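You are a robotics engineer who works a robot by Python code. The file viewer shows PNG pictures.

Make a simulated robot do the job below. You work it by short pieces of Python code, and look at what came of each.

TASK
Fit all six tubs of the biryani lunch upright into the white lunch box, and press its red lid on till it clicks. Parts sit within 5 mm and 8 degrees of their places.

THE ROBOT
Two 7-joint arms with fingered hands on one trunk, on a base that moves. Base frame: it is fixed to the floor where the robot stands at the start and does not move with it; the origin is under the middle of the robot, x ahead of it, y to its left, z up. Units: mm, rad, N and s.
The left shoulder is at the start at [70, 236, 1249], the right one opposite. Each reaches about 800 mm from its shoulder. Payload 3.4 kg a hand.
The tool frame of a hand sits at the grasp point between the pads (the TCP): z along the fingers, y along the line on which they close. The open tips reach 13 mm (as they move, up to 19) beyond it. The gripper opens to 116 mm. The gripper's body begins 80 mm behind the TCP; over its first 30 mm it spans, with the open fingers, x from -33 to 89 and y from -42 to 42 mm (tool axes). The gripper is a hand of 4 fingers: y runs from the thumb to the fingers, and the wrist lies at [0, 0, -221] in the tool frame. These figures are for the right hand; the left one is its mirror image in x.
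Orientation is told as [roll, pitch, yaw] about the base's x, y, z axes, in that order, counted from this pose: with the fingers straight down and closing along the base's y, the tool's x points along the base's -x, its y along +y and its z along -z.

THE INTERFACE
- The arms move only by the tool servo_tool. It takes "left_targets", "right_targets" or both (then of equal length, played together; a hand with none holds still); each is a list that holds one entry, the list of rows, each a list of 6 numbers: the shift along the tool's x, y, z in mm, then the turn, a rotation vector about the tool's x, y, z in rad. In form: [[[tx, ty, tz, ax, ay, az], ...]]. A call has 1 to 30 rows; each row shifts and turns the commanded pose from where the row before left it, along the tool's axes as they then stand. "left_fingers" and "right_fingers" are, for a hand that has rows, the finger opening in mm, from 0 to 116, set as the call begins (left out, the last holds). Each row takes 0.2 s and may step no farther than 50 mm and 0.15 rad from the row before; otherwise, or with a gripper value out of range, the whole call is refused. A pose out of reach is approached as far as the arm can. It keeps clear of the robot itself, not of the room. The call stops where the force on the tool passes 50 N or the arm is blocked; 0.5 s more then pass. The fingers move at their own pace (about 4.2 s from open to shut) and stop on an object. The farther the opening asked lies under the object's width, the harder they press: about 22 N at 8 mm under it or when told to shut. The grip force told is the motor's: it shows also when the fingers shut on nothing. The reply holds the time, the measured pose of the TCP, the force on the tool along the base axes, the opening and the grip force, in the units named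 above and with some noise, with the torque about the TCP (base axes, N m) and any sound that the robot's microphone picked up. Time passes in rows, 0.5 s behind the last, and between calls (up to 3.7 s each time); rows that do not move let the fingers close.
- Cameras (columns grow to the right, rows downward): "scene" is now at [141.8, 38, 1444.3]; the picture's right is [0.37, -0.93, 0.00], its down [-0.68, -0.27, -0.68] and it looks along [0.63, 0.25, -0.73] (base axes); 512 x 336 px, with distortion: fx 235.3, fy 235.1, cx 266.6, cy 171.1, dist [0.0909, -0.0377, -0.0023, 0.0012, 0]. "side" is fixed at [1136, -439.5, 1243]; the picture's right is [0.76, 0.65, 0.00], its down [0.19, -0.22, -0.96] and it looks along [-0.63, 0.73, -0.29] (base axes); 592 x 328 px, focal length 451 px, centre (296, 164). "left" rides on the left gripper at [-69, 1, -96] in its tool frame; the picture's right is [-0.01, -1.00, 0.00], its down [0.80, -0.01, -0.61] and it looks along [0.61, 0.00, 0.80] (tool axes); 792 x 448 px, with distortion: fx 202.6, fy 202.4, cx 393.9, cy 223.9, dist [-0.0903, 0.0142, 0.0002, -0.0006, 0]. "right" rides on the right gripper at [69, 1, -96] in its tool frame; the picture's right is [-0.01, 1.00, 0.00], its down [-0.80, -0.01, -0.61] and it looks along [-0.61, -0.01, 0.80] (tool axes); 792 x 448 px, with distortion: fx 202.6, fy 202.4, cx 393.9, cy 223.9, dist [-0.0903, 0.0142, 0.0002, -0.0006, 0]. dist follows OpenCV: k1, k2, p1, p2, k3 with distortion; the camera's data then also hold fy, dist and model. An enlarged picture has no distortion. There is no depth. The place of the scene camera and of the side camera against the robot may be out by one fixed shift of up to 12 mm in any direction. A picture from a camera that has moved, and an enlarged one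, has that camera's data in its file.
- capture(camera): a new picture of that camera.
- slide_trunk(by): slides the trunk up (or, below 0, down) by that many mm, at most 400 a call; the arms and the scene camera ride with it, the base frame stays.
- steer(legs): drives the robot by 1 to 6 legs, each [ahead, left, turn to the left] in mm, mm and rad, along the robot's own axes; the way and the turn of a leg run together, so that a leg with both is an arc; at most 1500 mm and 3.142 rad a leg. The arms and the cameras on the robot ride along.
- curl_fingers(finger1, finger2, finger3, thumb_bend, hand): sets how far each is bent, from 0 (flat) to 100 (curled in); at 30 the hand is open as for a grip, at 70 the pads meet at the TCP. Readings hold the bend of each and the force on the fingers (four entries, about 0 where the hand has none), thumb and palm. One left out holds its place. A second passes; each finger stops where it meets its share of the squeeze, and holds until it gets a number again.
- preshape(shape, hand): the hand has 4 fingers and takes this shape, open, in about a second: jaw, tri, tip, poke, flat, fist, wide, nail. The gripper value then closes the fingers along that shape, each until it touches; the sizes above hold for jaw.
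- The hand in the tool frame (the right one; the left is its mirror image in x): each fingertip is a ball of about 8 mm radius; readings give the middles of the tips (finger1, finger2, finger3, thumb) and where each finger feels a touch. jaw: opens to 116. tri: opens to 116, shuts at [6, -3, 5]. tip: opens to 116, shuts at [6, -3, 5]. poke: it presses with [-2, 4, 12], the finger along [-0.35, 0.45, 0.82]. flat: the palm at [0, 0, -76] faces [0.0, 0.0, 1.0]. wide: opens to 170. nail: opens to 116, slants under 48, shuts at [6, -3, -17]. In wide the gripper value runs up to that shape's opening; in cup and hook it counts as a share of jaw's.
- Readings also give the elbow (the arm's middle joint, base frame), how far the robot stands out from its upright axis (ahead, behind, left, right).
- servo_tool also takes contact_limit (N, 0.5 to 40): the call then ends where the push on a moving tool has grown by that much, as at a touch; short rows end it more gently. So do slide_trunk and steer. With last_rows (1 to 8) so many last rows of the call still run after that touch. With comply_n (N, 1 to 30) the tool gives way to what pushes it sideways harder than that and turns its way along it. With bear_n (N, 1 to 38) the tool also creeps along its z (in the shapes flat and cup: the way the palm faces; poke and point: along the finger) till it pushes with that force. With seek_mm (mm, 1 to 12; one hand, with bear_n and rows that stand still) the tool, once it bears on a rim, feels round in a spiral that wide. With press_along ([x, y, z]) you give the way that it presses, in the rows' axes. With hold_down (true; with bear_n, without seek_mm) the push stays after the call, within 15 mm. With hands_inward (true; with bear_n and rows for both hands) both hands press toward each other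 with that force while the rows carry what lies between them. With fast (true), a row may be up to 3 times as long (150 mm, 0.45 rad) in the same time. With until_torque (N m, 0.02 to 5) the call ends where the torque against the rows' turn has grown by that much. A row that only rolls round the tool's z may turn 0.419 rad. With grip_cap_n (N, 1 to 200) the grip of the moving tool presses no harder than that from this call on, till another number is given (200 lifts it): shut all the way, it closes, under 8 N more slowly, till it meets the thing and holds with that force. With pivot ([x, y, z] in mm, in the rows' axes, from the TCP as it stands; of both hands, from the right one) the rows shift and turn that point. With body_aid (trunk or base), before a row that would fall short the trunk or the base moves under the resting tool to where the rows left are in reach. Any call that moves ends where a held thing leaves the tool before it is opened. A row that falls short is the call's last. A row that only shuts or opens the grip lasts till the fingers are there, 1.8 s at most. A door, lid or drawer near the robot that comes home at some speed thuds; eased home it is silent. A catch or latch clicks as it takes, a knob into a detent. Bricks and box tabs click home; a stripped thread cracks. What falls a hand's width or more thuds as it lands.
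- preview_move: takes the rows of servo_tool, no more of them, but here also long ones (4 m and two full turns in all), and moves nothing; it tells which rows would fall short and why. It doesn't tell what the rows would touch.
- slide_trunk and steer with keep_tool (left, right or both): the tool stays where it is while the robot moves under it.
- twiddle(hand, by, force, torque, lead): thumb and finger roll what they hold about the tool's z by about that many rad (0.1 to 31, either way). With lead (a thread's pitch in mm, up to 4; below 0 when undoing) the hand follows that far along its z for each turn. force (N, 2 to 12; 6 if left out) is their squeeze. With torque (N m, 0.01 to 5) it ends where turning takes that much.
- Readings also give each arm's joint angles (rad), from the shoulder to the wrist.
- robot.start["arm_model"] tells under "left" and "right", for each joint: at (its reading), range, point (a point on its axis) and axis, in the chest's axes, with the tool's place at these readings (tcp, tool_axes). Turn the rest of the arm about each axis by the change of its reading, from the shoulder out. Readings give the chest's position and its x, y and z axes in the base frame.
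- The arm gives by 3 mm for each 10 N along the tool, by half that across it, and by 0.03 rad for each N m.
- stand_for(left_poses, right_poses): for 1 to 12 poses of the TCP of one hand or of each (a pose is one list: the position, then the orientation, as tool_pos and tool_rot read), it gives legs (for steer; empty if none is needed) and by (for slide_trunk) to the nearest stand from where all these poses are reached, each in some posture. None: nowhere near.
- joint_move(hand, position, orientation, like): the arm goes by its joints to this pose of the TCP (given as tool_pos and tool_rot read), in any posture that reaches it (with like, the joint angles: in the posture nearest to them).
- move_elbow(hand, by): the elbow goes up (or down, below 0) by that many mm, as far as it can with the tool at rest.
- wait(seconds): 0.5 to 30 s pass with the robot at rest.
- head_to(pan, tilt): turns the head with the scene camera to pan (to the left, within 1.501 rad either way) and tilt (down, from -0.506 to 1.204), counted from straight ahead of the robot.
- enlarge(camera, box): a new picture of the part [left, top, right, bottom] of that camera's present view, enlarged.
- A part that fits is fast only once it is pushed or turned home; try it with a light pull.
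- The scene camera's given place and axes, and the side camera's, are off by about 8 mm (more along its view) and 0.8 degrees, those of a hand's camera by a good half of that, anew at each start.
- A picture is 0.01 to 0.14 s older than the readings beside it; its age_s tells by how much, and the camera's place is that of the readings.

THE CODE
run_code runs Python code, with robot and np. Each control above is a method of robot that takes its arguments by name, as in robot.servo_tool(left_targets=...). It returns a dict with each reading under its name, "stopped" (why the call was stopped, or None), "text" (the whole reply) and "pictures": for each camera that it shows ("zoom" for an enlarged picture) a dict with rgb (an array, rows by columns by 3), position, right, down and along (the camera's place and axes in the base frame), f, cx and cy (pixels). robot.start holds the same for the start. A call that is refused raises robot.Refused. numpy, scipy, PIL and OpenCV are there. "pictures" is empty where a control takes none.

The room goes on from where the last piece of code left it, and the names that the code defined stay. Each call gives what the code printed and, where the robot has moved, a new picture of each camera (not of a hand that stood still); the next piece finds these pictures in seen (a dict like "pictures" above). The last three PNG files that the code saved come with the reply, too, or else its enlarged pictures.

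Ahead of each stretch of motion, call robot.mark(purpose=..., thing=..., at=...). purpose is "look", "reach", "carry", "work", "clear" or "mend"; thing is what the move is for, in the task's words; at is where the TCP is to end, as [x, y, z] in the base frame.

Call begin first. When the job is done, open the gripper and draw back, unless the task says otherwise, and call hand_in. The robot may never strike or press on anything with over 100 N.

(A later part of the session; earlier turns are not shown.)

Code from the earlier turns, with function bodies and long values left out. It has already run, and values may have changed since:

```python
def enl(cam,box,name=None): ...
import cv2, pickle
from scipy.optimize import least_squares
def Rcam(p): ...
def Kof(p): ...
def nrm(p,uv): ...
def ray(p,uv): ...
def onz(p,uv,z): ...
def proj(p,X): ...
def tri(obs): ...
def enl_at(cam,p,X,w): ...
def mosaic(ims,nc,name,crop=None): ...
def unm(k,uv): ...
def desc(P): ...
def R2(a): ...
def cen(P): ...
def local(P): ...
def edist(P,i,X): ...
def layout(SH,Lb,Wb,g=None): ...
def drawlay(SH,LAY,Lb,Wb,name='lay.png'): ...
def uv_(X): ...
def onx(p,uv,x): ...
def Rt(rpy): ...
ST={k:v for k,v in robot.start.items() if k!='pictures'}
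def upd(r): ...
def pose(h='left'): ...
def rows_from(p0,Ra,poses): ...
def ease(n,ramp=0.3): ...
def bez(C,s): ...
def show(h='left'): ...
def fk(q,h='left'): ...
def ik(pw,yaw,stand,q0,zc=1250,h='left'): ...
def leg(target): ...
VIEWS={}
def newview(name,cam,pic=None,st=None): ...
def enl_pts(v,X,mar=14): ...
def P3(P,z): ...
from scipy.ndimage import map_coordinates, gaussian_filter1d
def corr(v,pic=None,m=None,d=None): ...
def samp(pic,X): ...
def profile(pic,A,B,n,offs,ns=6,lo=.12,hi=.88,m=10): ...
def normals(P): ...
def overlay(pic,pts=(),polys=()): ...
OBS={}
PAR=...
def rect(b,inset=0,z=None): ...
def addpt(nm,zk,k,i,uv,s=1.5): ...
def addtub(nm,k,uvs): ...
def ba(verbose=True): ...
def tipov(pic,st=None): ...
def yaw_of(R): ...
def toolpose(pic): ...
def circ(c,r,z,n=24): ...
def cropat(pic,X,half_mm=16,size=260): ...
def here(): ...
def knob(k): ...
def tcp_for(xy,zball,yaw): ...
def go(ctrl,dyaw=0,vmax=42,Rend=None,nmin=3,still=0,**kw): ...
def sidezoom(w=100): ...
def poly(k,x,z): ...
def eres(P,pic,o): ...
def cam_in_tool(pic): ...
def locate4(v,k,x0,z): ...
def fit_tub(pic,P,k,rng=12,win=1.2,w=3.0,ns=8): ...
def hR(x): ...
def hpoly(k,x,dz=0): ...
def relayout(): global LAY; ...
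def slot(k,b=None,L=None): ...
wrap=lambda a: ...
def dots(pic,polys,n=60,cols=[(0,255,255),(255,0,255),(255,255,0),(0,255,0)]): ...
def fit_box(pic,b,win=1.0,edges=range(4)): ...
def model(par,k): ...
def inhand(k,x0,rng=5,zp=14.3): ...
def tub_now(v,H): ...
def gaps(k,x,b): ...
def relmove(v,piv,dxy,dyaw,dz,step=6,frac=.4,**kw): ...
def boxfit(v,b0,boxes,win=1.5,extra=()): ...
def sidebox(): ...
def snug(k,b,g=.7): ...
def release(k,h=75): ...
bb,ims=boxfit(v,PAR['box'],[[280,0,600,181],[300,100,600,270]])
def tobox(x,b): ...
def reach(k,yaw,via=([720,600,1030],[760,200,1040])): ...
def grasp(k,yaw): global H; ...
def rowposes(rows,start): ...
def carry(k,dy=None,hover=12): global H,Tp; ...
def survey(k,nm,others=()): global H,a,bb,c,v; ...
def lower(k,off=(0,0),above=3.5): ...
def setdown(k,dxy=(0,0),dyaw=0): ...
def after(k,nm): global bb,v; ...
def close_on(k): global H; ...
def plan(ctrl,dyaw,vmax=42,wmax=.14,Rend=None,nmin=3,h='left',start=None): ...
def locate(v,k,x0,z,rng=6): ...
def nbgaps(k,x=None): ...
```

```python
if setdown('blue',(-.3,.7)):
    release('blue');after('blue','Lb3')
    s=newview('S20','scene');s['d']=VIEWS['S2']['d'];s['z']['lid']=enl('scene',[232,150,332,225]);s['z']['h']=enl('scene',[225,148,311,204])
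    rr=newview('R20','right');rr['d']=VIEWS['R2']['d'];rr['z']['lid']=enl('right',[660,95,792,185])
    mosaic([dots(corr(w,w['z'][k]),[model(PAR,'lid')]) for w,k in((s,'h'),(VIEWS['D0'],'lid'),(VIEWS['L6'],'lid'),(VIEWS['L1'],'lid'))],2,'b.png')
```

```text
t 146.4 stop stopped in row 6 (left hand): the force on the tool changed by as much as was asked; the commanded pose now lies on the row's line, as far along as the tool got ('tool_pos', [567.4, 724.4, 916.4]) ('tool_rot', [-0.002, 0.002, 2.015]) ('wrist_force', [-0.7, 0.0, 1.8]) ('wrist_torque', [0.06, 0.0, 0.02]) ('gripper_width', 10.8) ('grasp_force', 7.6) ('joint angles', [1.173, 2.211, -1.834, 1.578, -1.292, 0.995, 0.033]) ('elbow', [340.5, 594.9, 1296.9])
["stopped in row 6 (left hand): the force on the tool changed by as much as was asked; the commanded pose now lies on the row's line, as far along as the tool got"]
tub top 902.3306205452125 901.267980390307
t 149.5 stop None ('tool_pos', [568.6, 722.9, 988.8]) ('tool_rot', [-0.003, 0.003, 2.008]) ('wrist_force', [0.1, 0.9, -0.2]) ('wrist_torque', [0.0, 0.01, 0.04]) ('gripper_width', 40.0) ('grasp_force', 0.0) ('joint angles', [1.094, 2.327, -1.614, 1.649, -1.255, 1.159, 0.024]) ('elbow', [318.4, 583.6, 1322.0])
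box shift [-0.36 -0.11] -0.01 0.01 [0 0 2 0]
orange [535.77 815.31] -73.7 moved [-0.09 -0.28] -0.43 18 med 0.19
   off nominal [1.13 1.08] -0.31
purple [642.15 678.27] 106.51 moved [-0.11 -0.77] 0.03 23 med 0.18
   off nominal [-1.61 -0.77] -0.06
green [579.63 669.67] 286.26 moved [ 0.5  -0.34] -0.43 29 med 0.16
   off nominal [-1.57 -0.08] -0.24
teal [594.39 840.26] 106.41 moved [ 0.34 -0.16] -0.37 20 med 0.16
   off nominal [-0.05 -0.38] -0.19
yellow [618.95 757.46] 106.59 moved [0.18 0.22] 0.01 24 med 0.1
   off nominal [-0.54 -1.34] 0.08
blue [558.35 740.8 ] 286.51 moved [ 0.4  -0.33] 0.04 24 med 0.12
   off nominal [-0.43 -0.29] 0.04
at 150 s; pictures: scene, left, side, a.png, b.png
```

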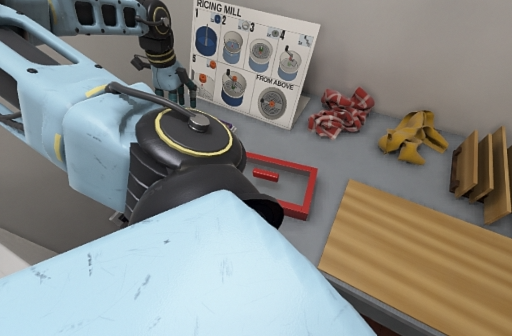

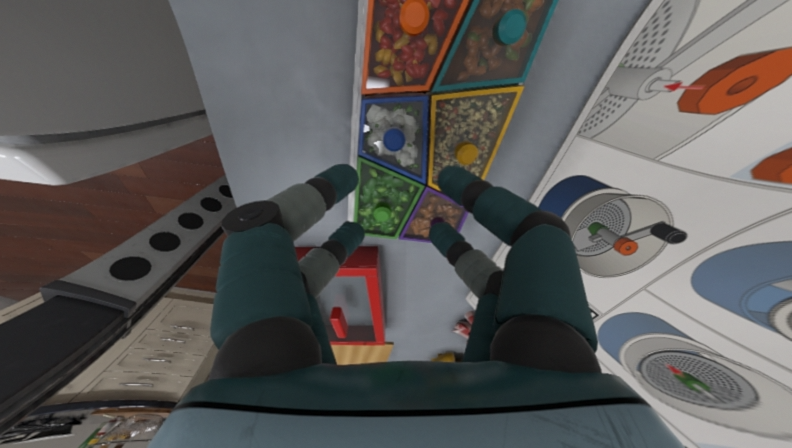

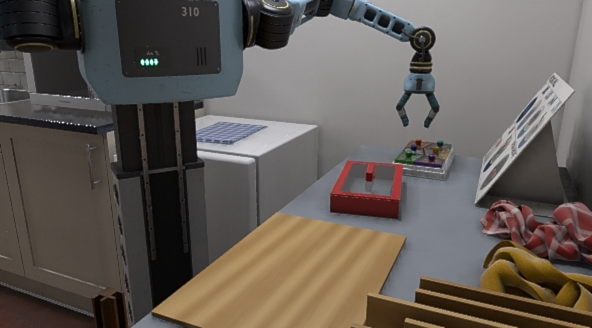

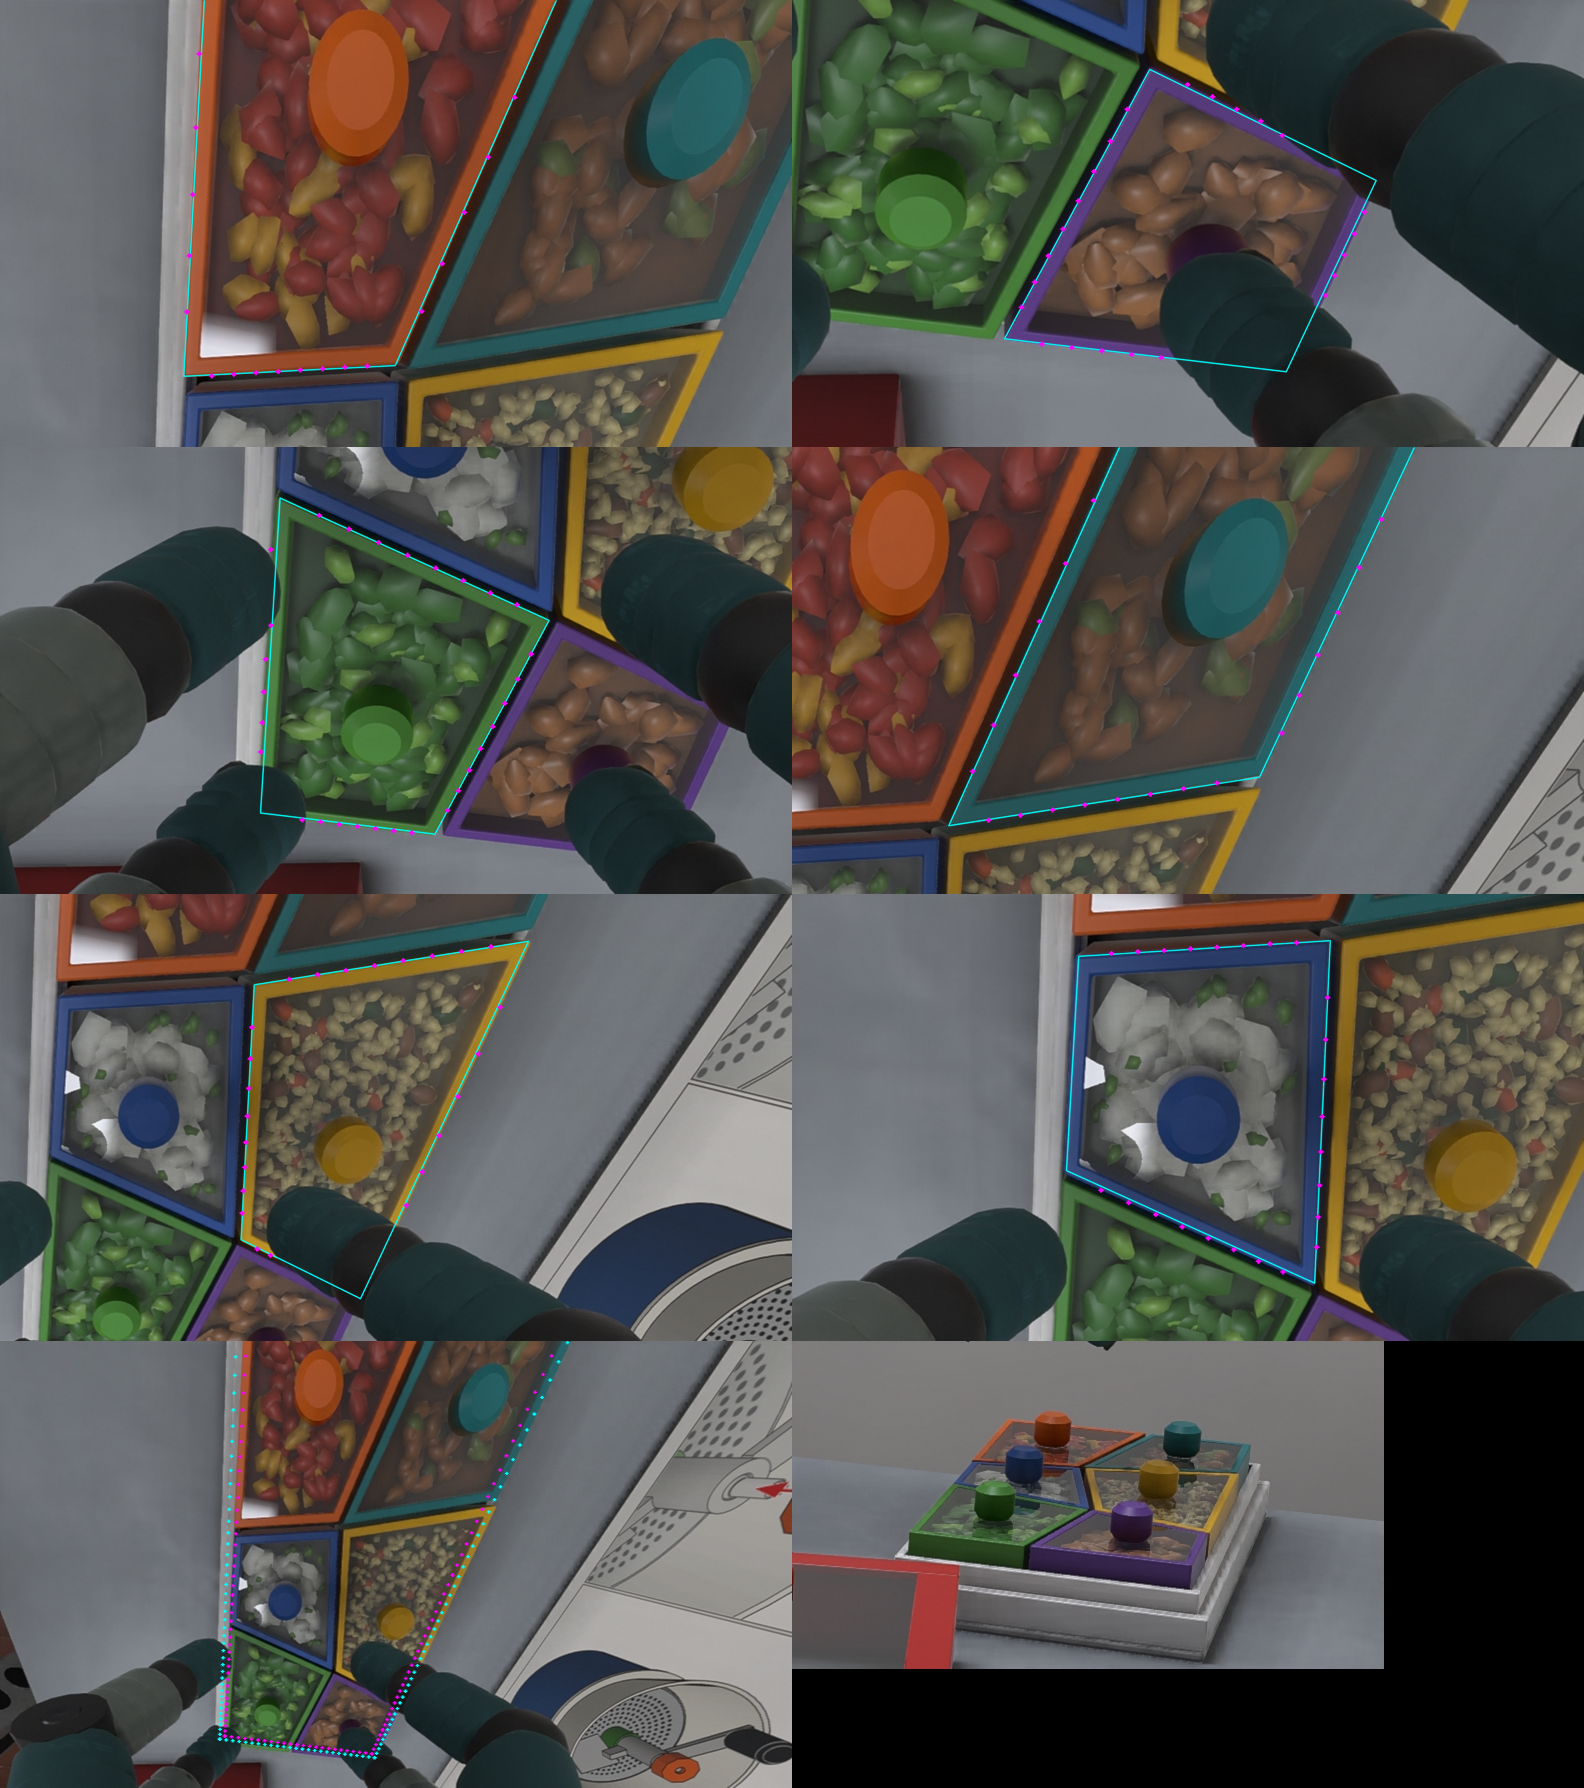

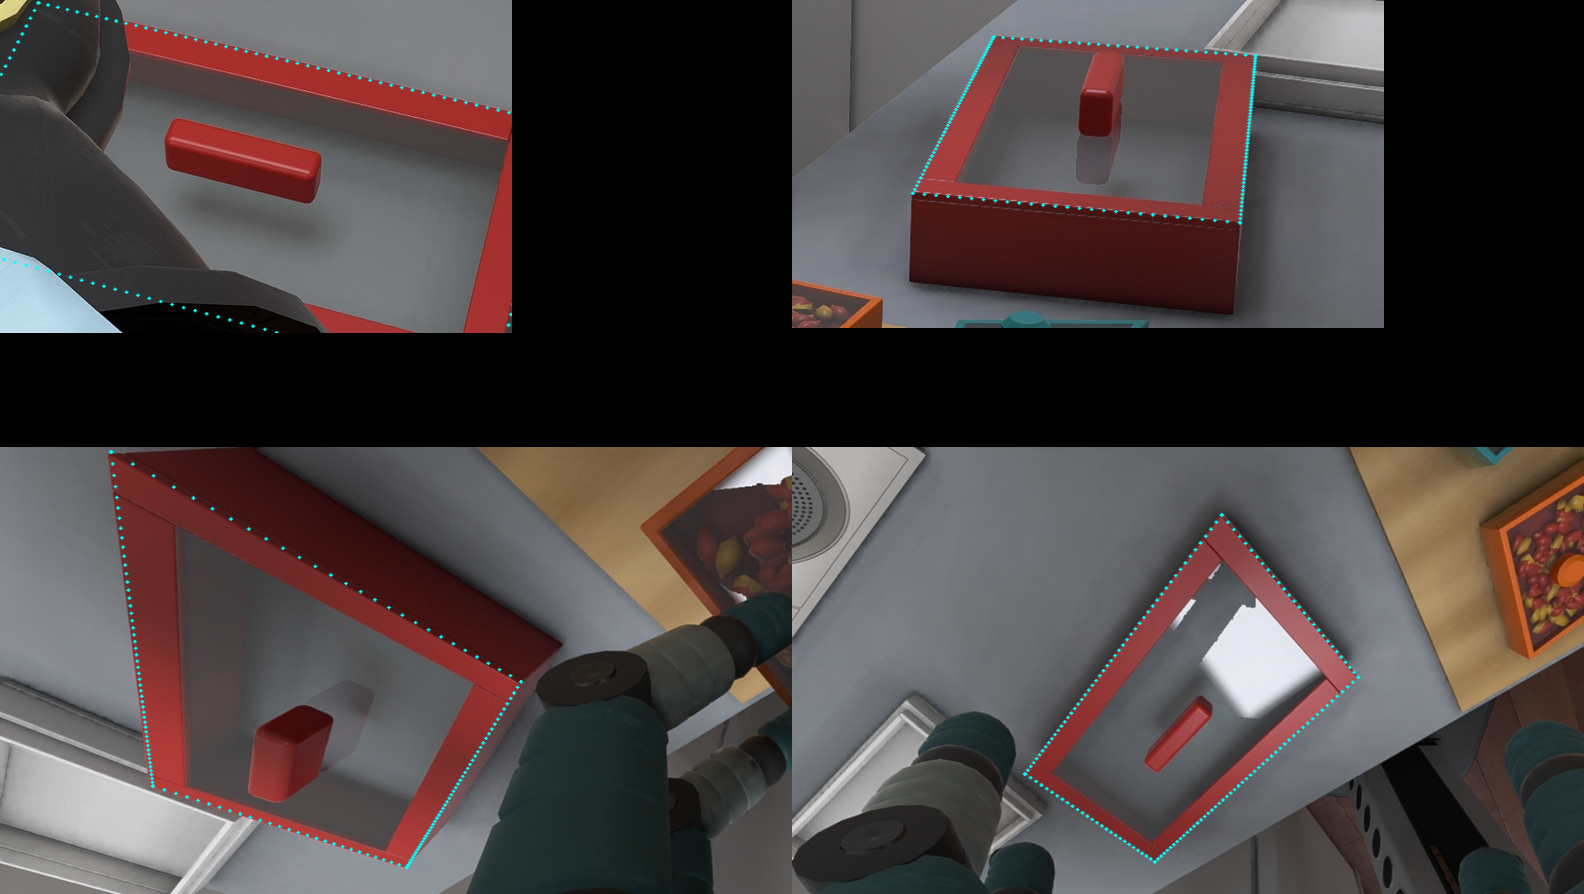

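```python
Ld=PAR['lid'].copy();print(Ld,np.degrees(Ld[2]))
def hnd(Ld,h): return rect(np.r_[Ld[:3],70,16,Ld[5]+h])
mosaic([overlay(corr(w,w['z'][k]),polys=[hnd(Ld,0),hnd(Ld,22),rect(Ld,14),rect(Ld,0,Ld[5]-43)]) for w,k in((s,'h'),(VIEWS['D0'],'lid'),(VIEWS['L6'],'lid'),(VIEWS['L1'],'lid'))],2,'b.png')
Tl=np.r_[Ld[:2],Ld[5]+12+5]
p,R=here()
rows=plan([p+[10,-100,15],Tl+[0,0,85],Tl+[0,0,32]],Ld[2]-yaw_of(R),start=(p,R))
print(robot.preview_move(left_targets=[rows+[[0,0,16,0,0,0]]*2+[[0,0,-30,0,0,0]]*3])['text'])
print(rowposes(rows,(p,R)))
```

```text
[603.7  432.57   2.04 257.07 142.29 905.81] 116.7045606932521
every row is in reach
left fingertips at the last pose, as now bent (base frame): [[570.0, 436.0, 1008.0], [588.0, 403.0, 1008.0], [638.0, 428.0, 1008.0], [621.0, 462.0, 1008.0]]
[[568.98 713.73 991.61]
 [571.73 688.23 994.6 ]
 [576.24 648.91 997.76]
 [580.97 609.51 999.38]
 [585.86 570.1  999.35]
 [590.84 530.76 997.26]
 [595.89 491.72 992.09]
 [600.83 454.1  980.72]
 [603.39 434.86 964.37]
 [603.7  432.57 954.81]]
at 150 s; pictures: scene, side, b.png
```

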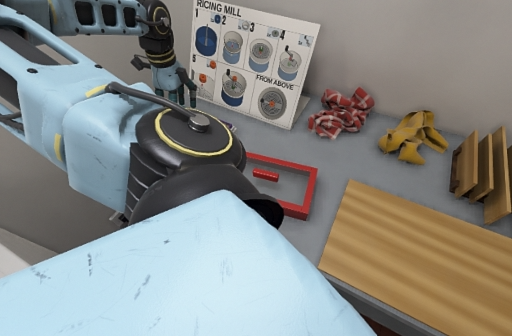

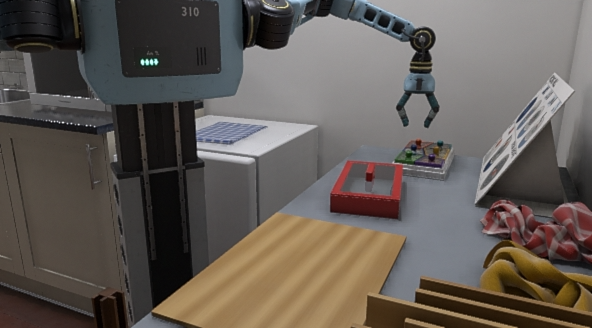

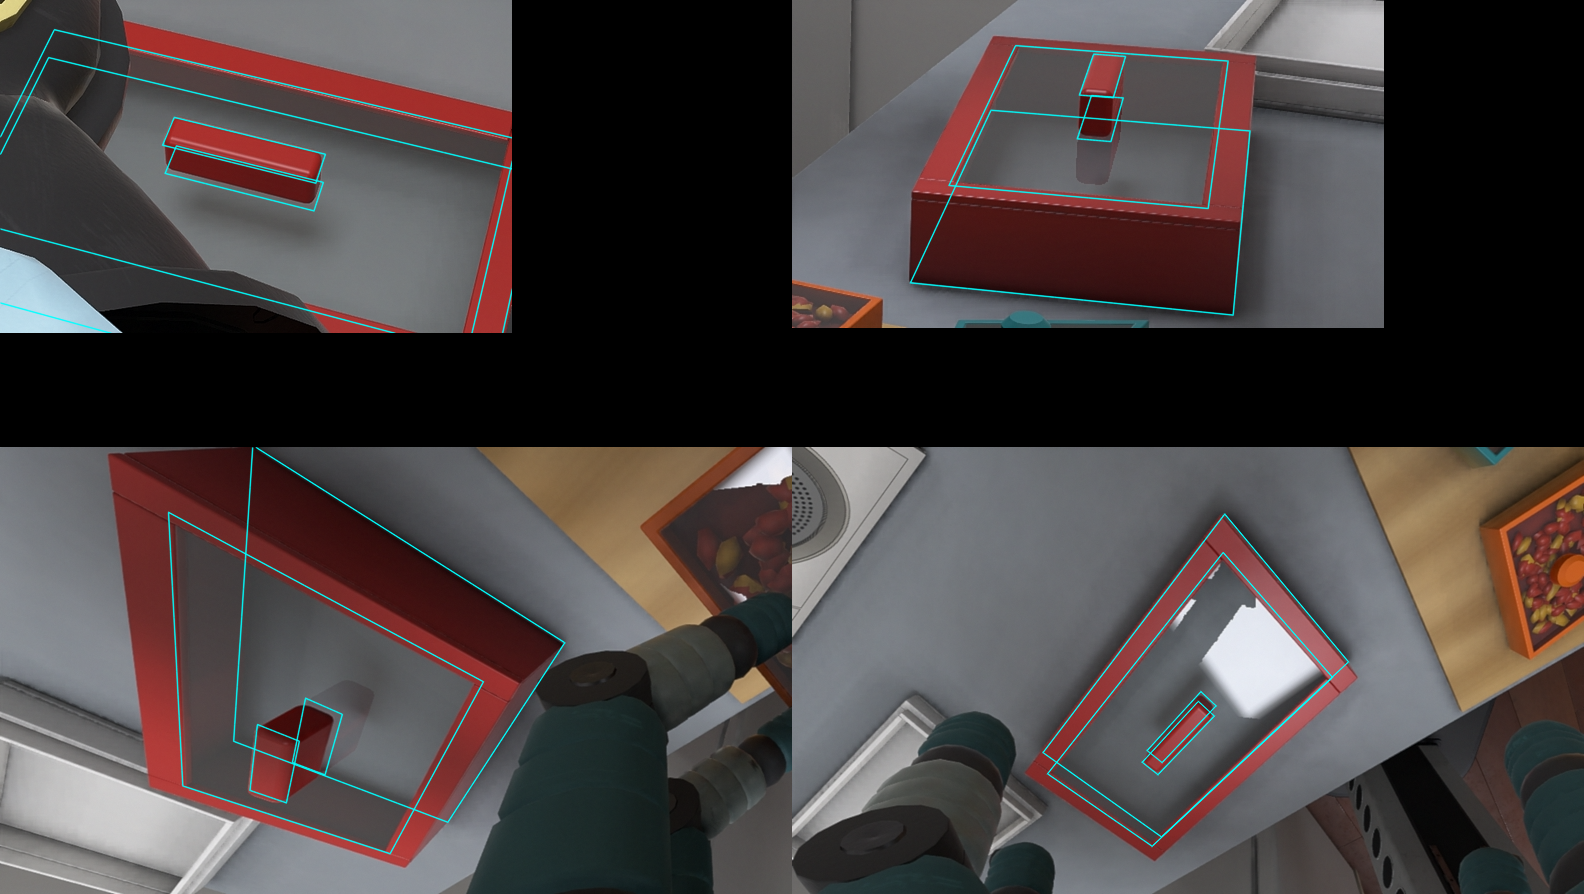

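```python
Tl[2]=Ld[5]+10+5
robot.mark(purpose='reach',thing='red lid',at=list(Tl))
r=upd(robot.servo_tool(left_targets=[rows]));show()
def fit_lid(pic,P,Pin,win=2.5):
    out=[];N=normals(P);offs=np.arange(-8,8.01,.1)
    for Q,sg in((P,-1),(Pin,1)):
        lst=[]
        for i in range(4):
            ns=24 if i%2==0 else 12
            c,g,ok,C=profile(pic,Q[i],Q[(i+1)%4],N[i],offs,ns,.04,.96)
            red=c[...,0]-(c[...,1]+c[...,2])/2;gs=gaussian_filter1d(red,1.5,axis=1,order=1)*10
            for s in range(ns):
                if (C[s]-pic['position'])@pic['along']<15: continue
                m=np.where(np.abs(offs)<win)[0];j=m[np.argmax(sg*gs[s,m])]
                if ok[s,m].all() and j not in(m[0],m[-1]) and red[s,j+sg*15]>35 and abs(red[s,j-sg*15])<.45*red[s,j+sg*15] and c[s,j-sg*15].max()>45:
                    uv=proj(pic,C[s]+offs[j]*N[i])[0];lst.append((i,uv,nrm(pic,uv)[0]))
        out.append(lst)
    return out
v=newview('Ll1','left')
zs=[enl('left',bx) for bx in ([160,0,420,147],[380,0,640,147],[160,110,420,257],[380,110,640,257],[290,200,510,325])]
ims=[];OBS['Ll1','lid']=[];OBS['Ll1','lidin']=[]
for z in zs:
    oo,oi=fit_lid(corr(v,z),rect(Ld),rect(Ld,16),3.5);OBS['Ll1','lid']+=oo;OBS['Ll1','lidin']+=oi
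    q=corr(v,z);q['rgb']=dots(q,[rect(Ld),rect(Ld,16),hnd(Ld,22)],cols=[(0,255,255)]*4);ims.append(overlay(q,oo+oi))
mosaic(ims,2,'a.png')
```

```text
t 152.6 stop None ('tool_pos', [605.0, 432.5, 956.9]) ('tool_rot', [0.007, 0.0, 2.04]) ('wrist_force', [-0.8, -0.4, -0.2]) ('wrist_torque', [-0.02, 0.02, -0.02]) ('gripper_width', 40.0) ('grasp_force', 0.0) ('joint angles', [0.897, 2.103, -1.351, 2.447, -1.642, 1.084, 1.206]) ('elbow', [390.2, 591.3, 1321.7])
at 153 s; pictures: scene, left, side, a.png
```

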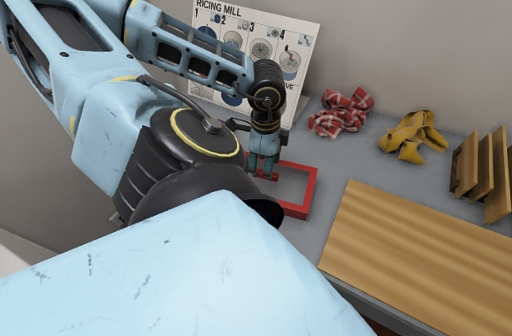

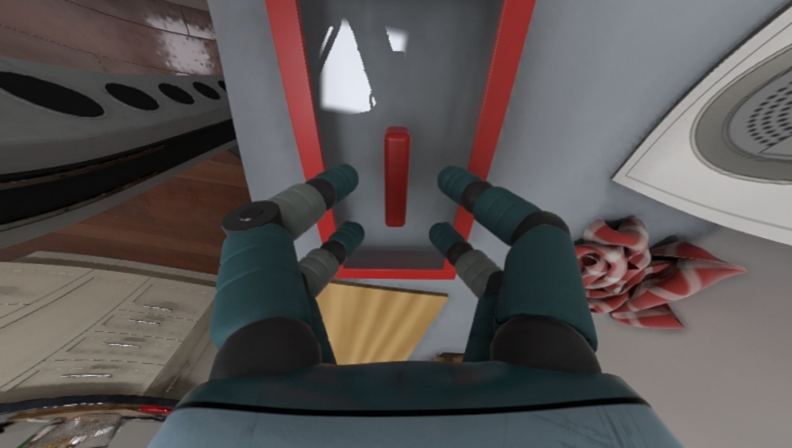

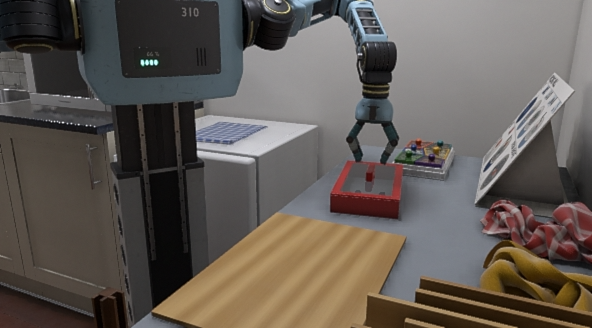

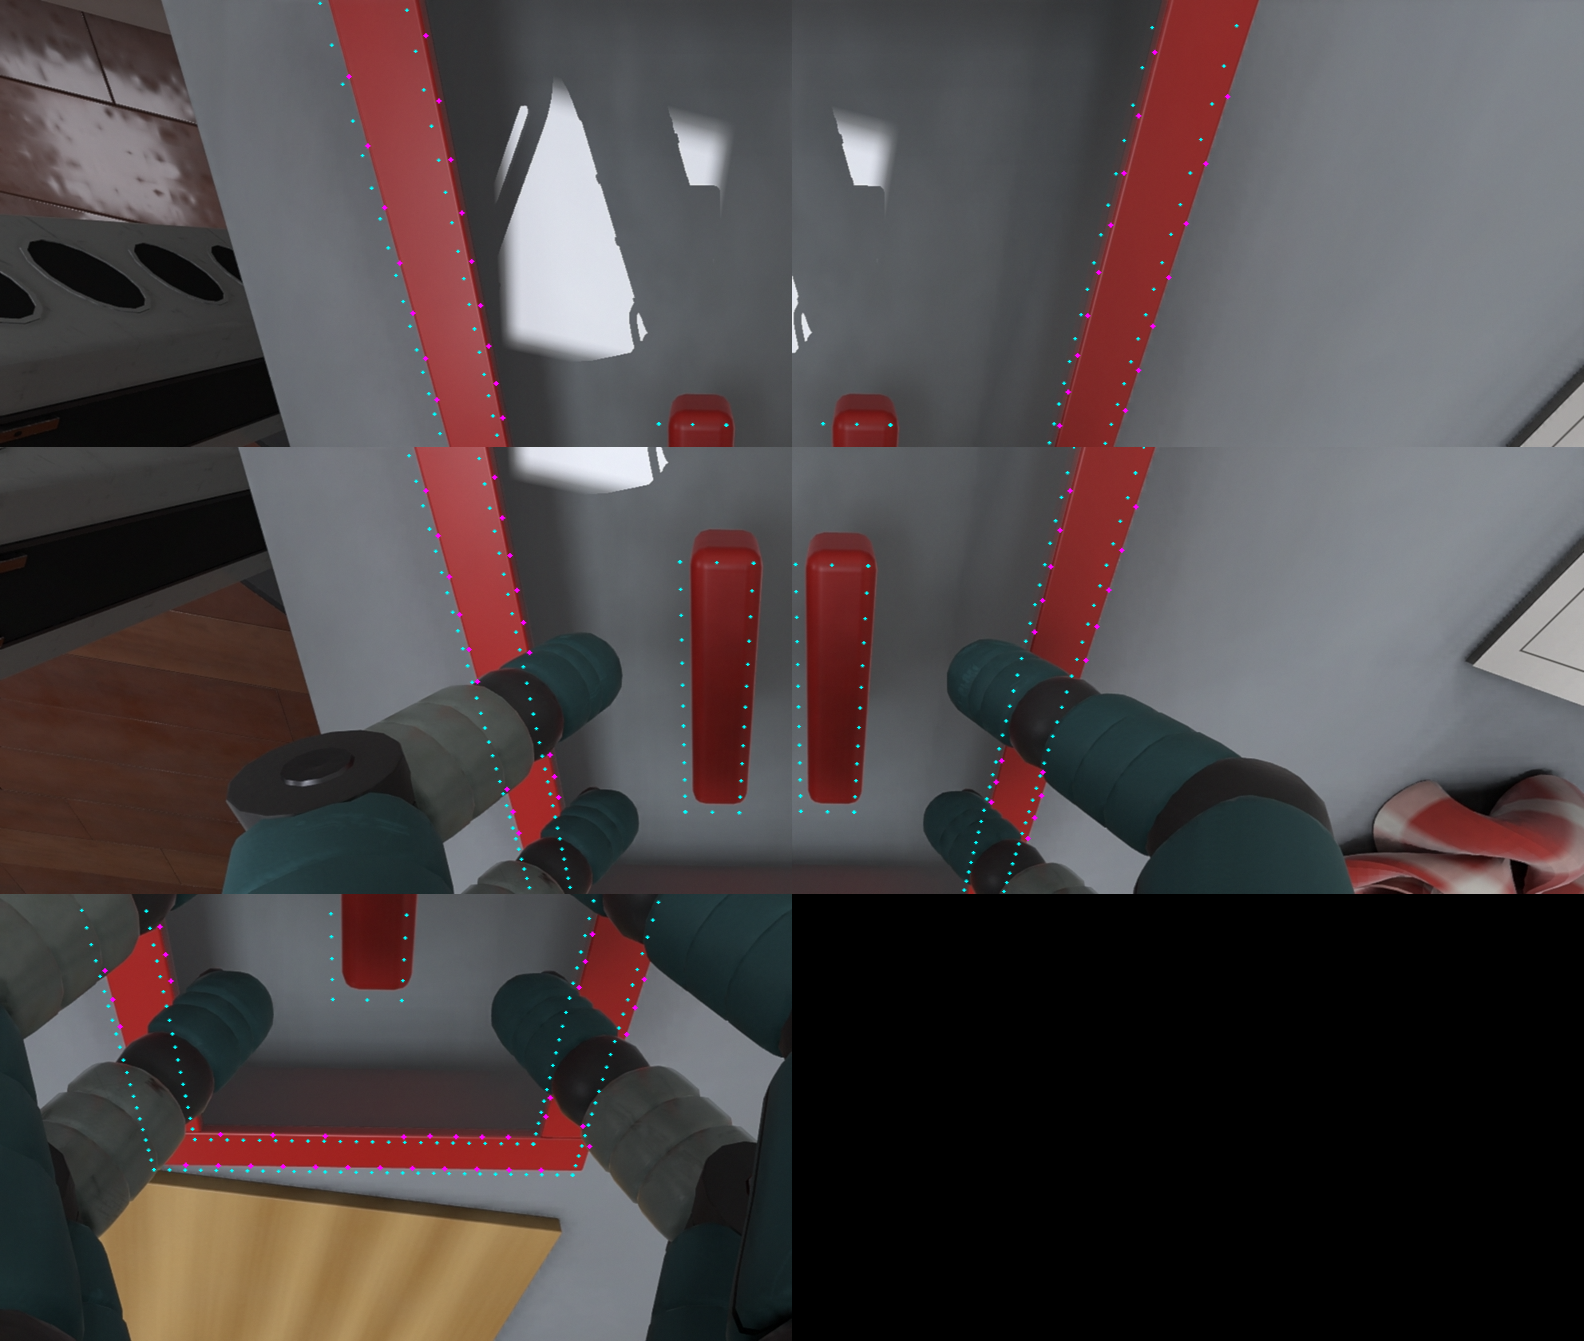

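```python
LD=np.array([256.6,142.3,16.,35.,8.,3.])  # L,W,frame,handle half length,half width,radius
def lpoly(x,ins=0,dz=0,D=None):
    D=LD if D is None else D
    return rect(np.r_[0,0,0,D[0],D[1],dz],ins)@hR(x).T+x[:3]
def hdist(x,pic,dirs,D):
    R=hR(x);o=R.T@(pic['position']-x[:3]);d=dirs@Rcam(pic).T@R
    t=((np.linspace(-4,26,121)[None]-o[2])/d[:,2:3]);P=o+d[:,None]*t[...,None]
    q=np.abs(P-[0,0,11])-[D[3]-D[5],D[4]-D[5],11-D[5]]
    return (np.linalg.norm(np.maximum(q,0),axis=2)+np.minimum(q.max(2),0)).min(1)-D[5]
def lid_inhand(x0,free=False,tilt0=(0,0),ts=.01):
    zs=[cam_in_tool(enl('left',bx)) for bx in ([130,0,390,147],[410,0,670,147],[160,110,420,257],[380,110,640,257],[290,215,510,340])]
    hv={'cam':'left','pic':cam_in_tool(robot.capture(camera='left')['pictures']['left'])}
    x=np.array(x0,float);hz=cam_in_tool(enl_pts(hv,np.r_[rect(np.r_[0,0,0,70,16,0]),rect(np.r_[0,0,0,70,16,22])]@hR(x).T+x[:3]))
    im=hz['rgb'].astype(float);red=cv2.GaussianBlur((im[...,0]-np.maximum(im[...,1],im[...,2])*1.5-2*np.abs(im[...,1]-im[...,2])),(0,0),.8)
    n,lab=cv2.connectedComponents(np.uint8(red>2));uv=proj(hz,x[:3]+hR(x)@[0,0,22])[0];m=np.uint8(lab==lab[int(uv[1]),int(uv[0])])
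    ct=max(cv2.findContours(m,cv2.RETR_EXTERNAL,cv2.CHAIN_APPROX_NONE)[0],key=len)[::8,0].astype(float);dirs=nrm(hz,ct)
    D=LD.copy()
    for it in range(2):
        ob=[fit_lid(z,lpoly(x,0,0,D),lpoly(x,D[2],0,D),3.5 if it==0 else 1.2) for z in zs]
        def f(y):
            Dd=LD+y[6:];r=[(y[4:6]-tilt0)/ts,y[6:]/(np.array([.7,.5,.5,.3,.3,.7]) if free else 1e-3)]
            for z,(oo,oi) in zip(zs,ob):
                for o,P in((oo,lpoly(y,0,0,Dd)),(oi,lpoly(y,Dd[2],0,Dd))):
                    if o: e=eres(P,z,o)/.25;r.append(.5*np.sign(e)*np.sqrt(np.log1p(e*e)))
            e=hdist(y,hz,dirs,Dd)/.25;r.append(.5*np.sign(e)*np.sqrt(np.log1p(e*e)))
            return np.concatenate(r)
        y=least_squares(f,np.r_[x,D-LD],x_scale=[1,1,1,.01,.01,.01]+[1]*6).x;x=y[:6];D=LD+y[6:]
    print('lid in tool',x[:3],np.degrees(x[3:]),D,np.bincount([a[0] for oo,oi in ob for a in oo+oi],minlength=4))
    e=hdist(x,hz,dirs,D);ims=[overlay(hz,[(0,u) for u in ct[abs(e)<.3]])]
    for z,(oo,oi) in zip(zs,ob):
        q=dict(z);q['rgb']=dots(z,[lpoly(x,0,0,D),lpoly(x,D[2],0,D)],cols=[(0,255,255)]*4);ims.append(overlay(q,oo+oi))
    return x,D,ims
p,R=toolpose(v['pic']);x0=np.r_[R.T@(np.r_[Ld[:2],Ld[5]]-p)+[-2,-2,0],Ld[2]-yaw_of(R),0,0]
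up=R.T@[0,0,1];tl=np.array([up[1],-up[0]]);print(x0,np.degrees(tl))
HL,D_,ims=lid_inhand(x0,True,tl,.005);print(p+R@HL[:3]);mosaic(ims,2,'a.png')
```

```text
[ 0.09  0.85 52.62 -0.    0.    0.  ] [ 0.14 -0.02]
lid in tool [-0.49  0.69 51.9 ] [-0.26  0.12 -0.12] [256.23 142.46  16.78  35.07   7.9    3.38] [38  0 38 21]
[604.46 435.85 906.52]
at 153 s; pictures: a.png
```

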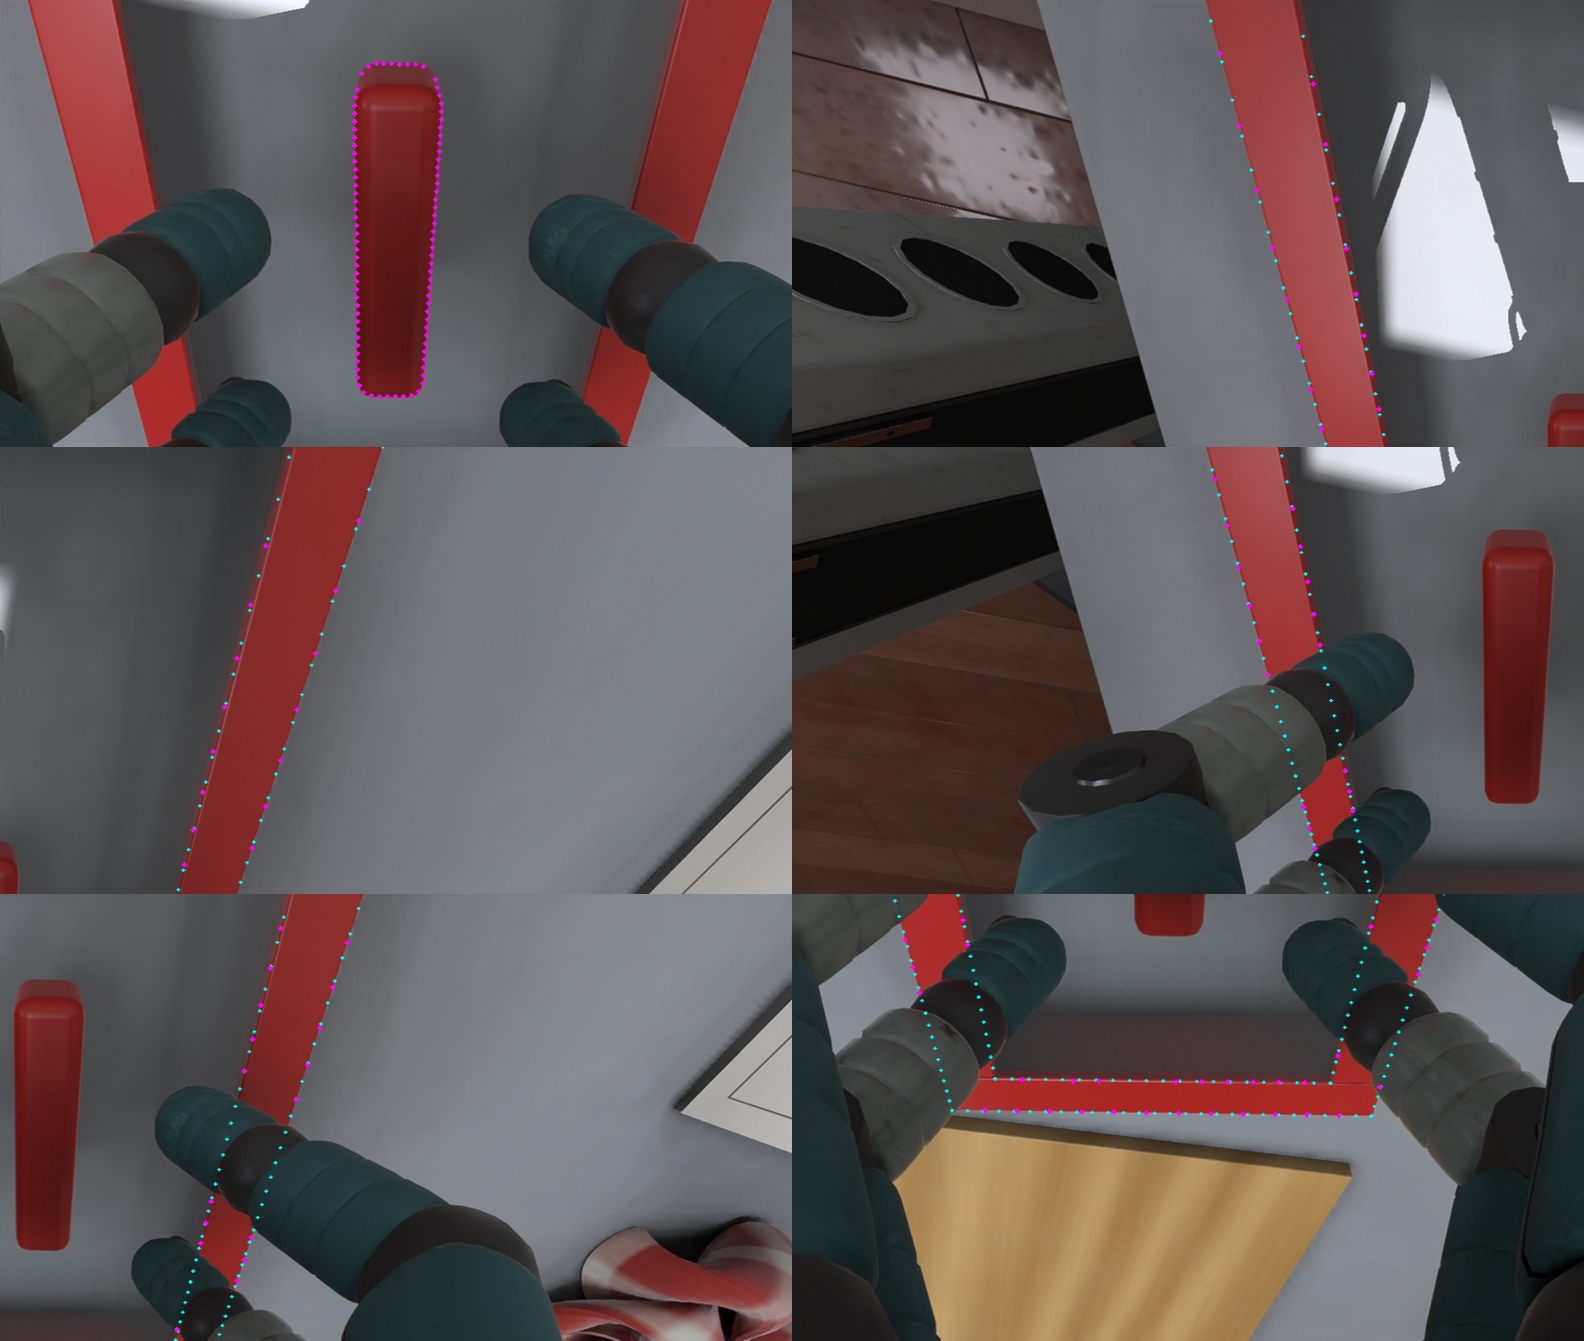

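```python
LD=D_.copy()
s_=ease(7,.25);ds=np.diff(np.r_[0,s_]);e=HL[:3]-[0,0,14.5]
r=upd(robot.servo_tool(left_targets=[[[*map(float,e*d),0,0,float(-HL[3]*d)] for d in ds]],contact_limit=3));show()
HL,_,ims=lid_inhand(np.array([0,0,14.5,0,0,0]))
if not r['stopped'] and np.abs(HL[:3]-[0,0,14.5]).max()<3:
    r=upd(robot.servo_tool(left_targets=[[[0]*6]*3],left_fingers=0,grip_cap_n=30));show()
    print({k:ST.get('left_'+k) for k in('finger forces','touch','fingertips')})
    HL,_,ims=lid_inhand(HL)
mosaic(ims,2,'a.png')
```

```text
t 154.7 stop None ('tool_pos', [604.6, 433.8, 918.3]) ('tool_rot', [0.007, 0.0, 2.04]) ('wrist_force', [-0.3, -0.7, -0.4]) ('wrist_torque', [-0.03, 0.01, -0.04]) ('gripper_width', 40.1) ('grasp_force', 0.1) ('joint angles', [0.834, 2.014, -1.431, 2.395, -1.766, 0.99, 1.267]) ('elbow', [411.7, 596.5, 1311.8])
lid in tool [ 0.13  1.18 12.86] [-0.26  0.22 -0.05] [256.23 142.46  16.78  35.07   7.9    3.38] [34  0 35 20]
t 156.6 stop None ('tool_pos', [604.5, 433.9, 917.9]) ('tool_rot', [0.007, 0.0, 2.04]) ('wrist_force', [0.0, -0.2, -0.8]) ('wrist_torque', [0.01, 0.08, 0.0]) ('gripper_width', 12.9) ('grasp_force', 22.1) ('joint angles', [0.833, 2.014, -1.431, 2.393, -1.766, 0.99, 1.269]) ('elbow', [411.7, 596.5, 1311.8])
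{'finger forces': [22.1, 19.0, 19.8, 0.0, 20.2, 0.0], 'touch': [[-19.0, 9.3, 5.0], [18.8, 9.1, 4.2], [19.4, -7.4, 3.9], [-18.6, -6.9, 4.0]], 'fingertips': [[-18.7, 13.5, 4.3], [19.5, 13.9, 3.9], [19.4, -12.0, 4.0], [-18.4, -12.1, 4.2]]}
lid in tool [ 0.25  0.98 12.47] [-0.3   0.29 -0.02] [256.23 142.46  16.78  35.07   7.9    3.38] [26  0 25 20]
at 157 s; pictures: scene, left, side, a.png
```

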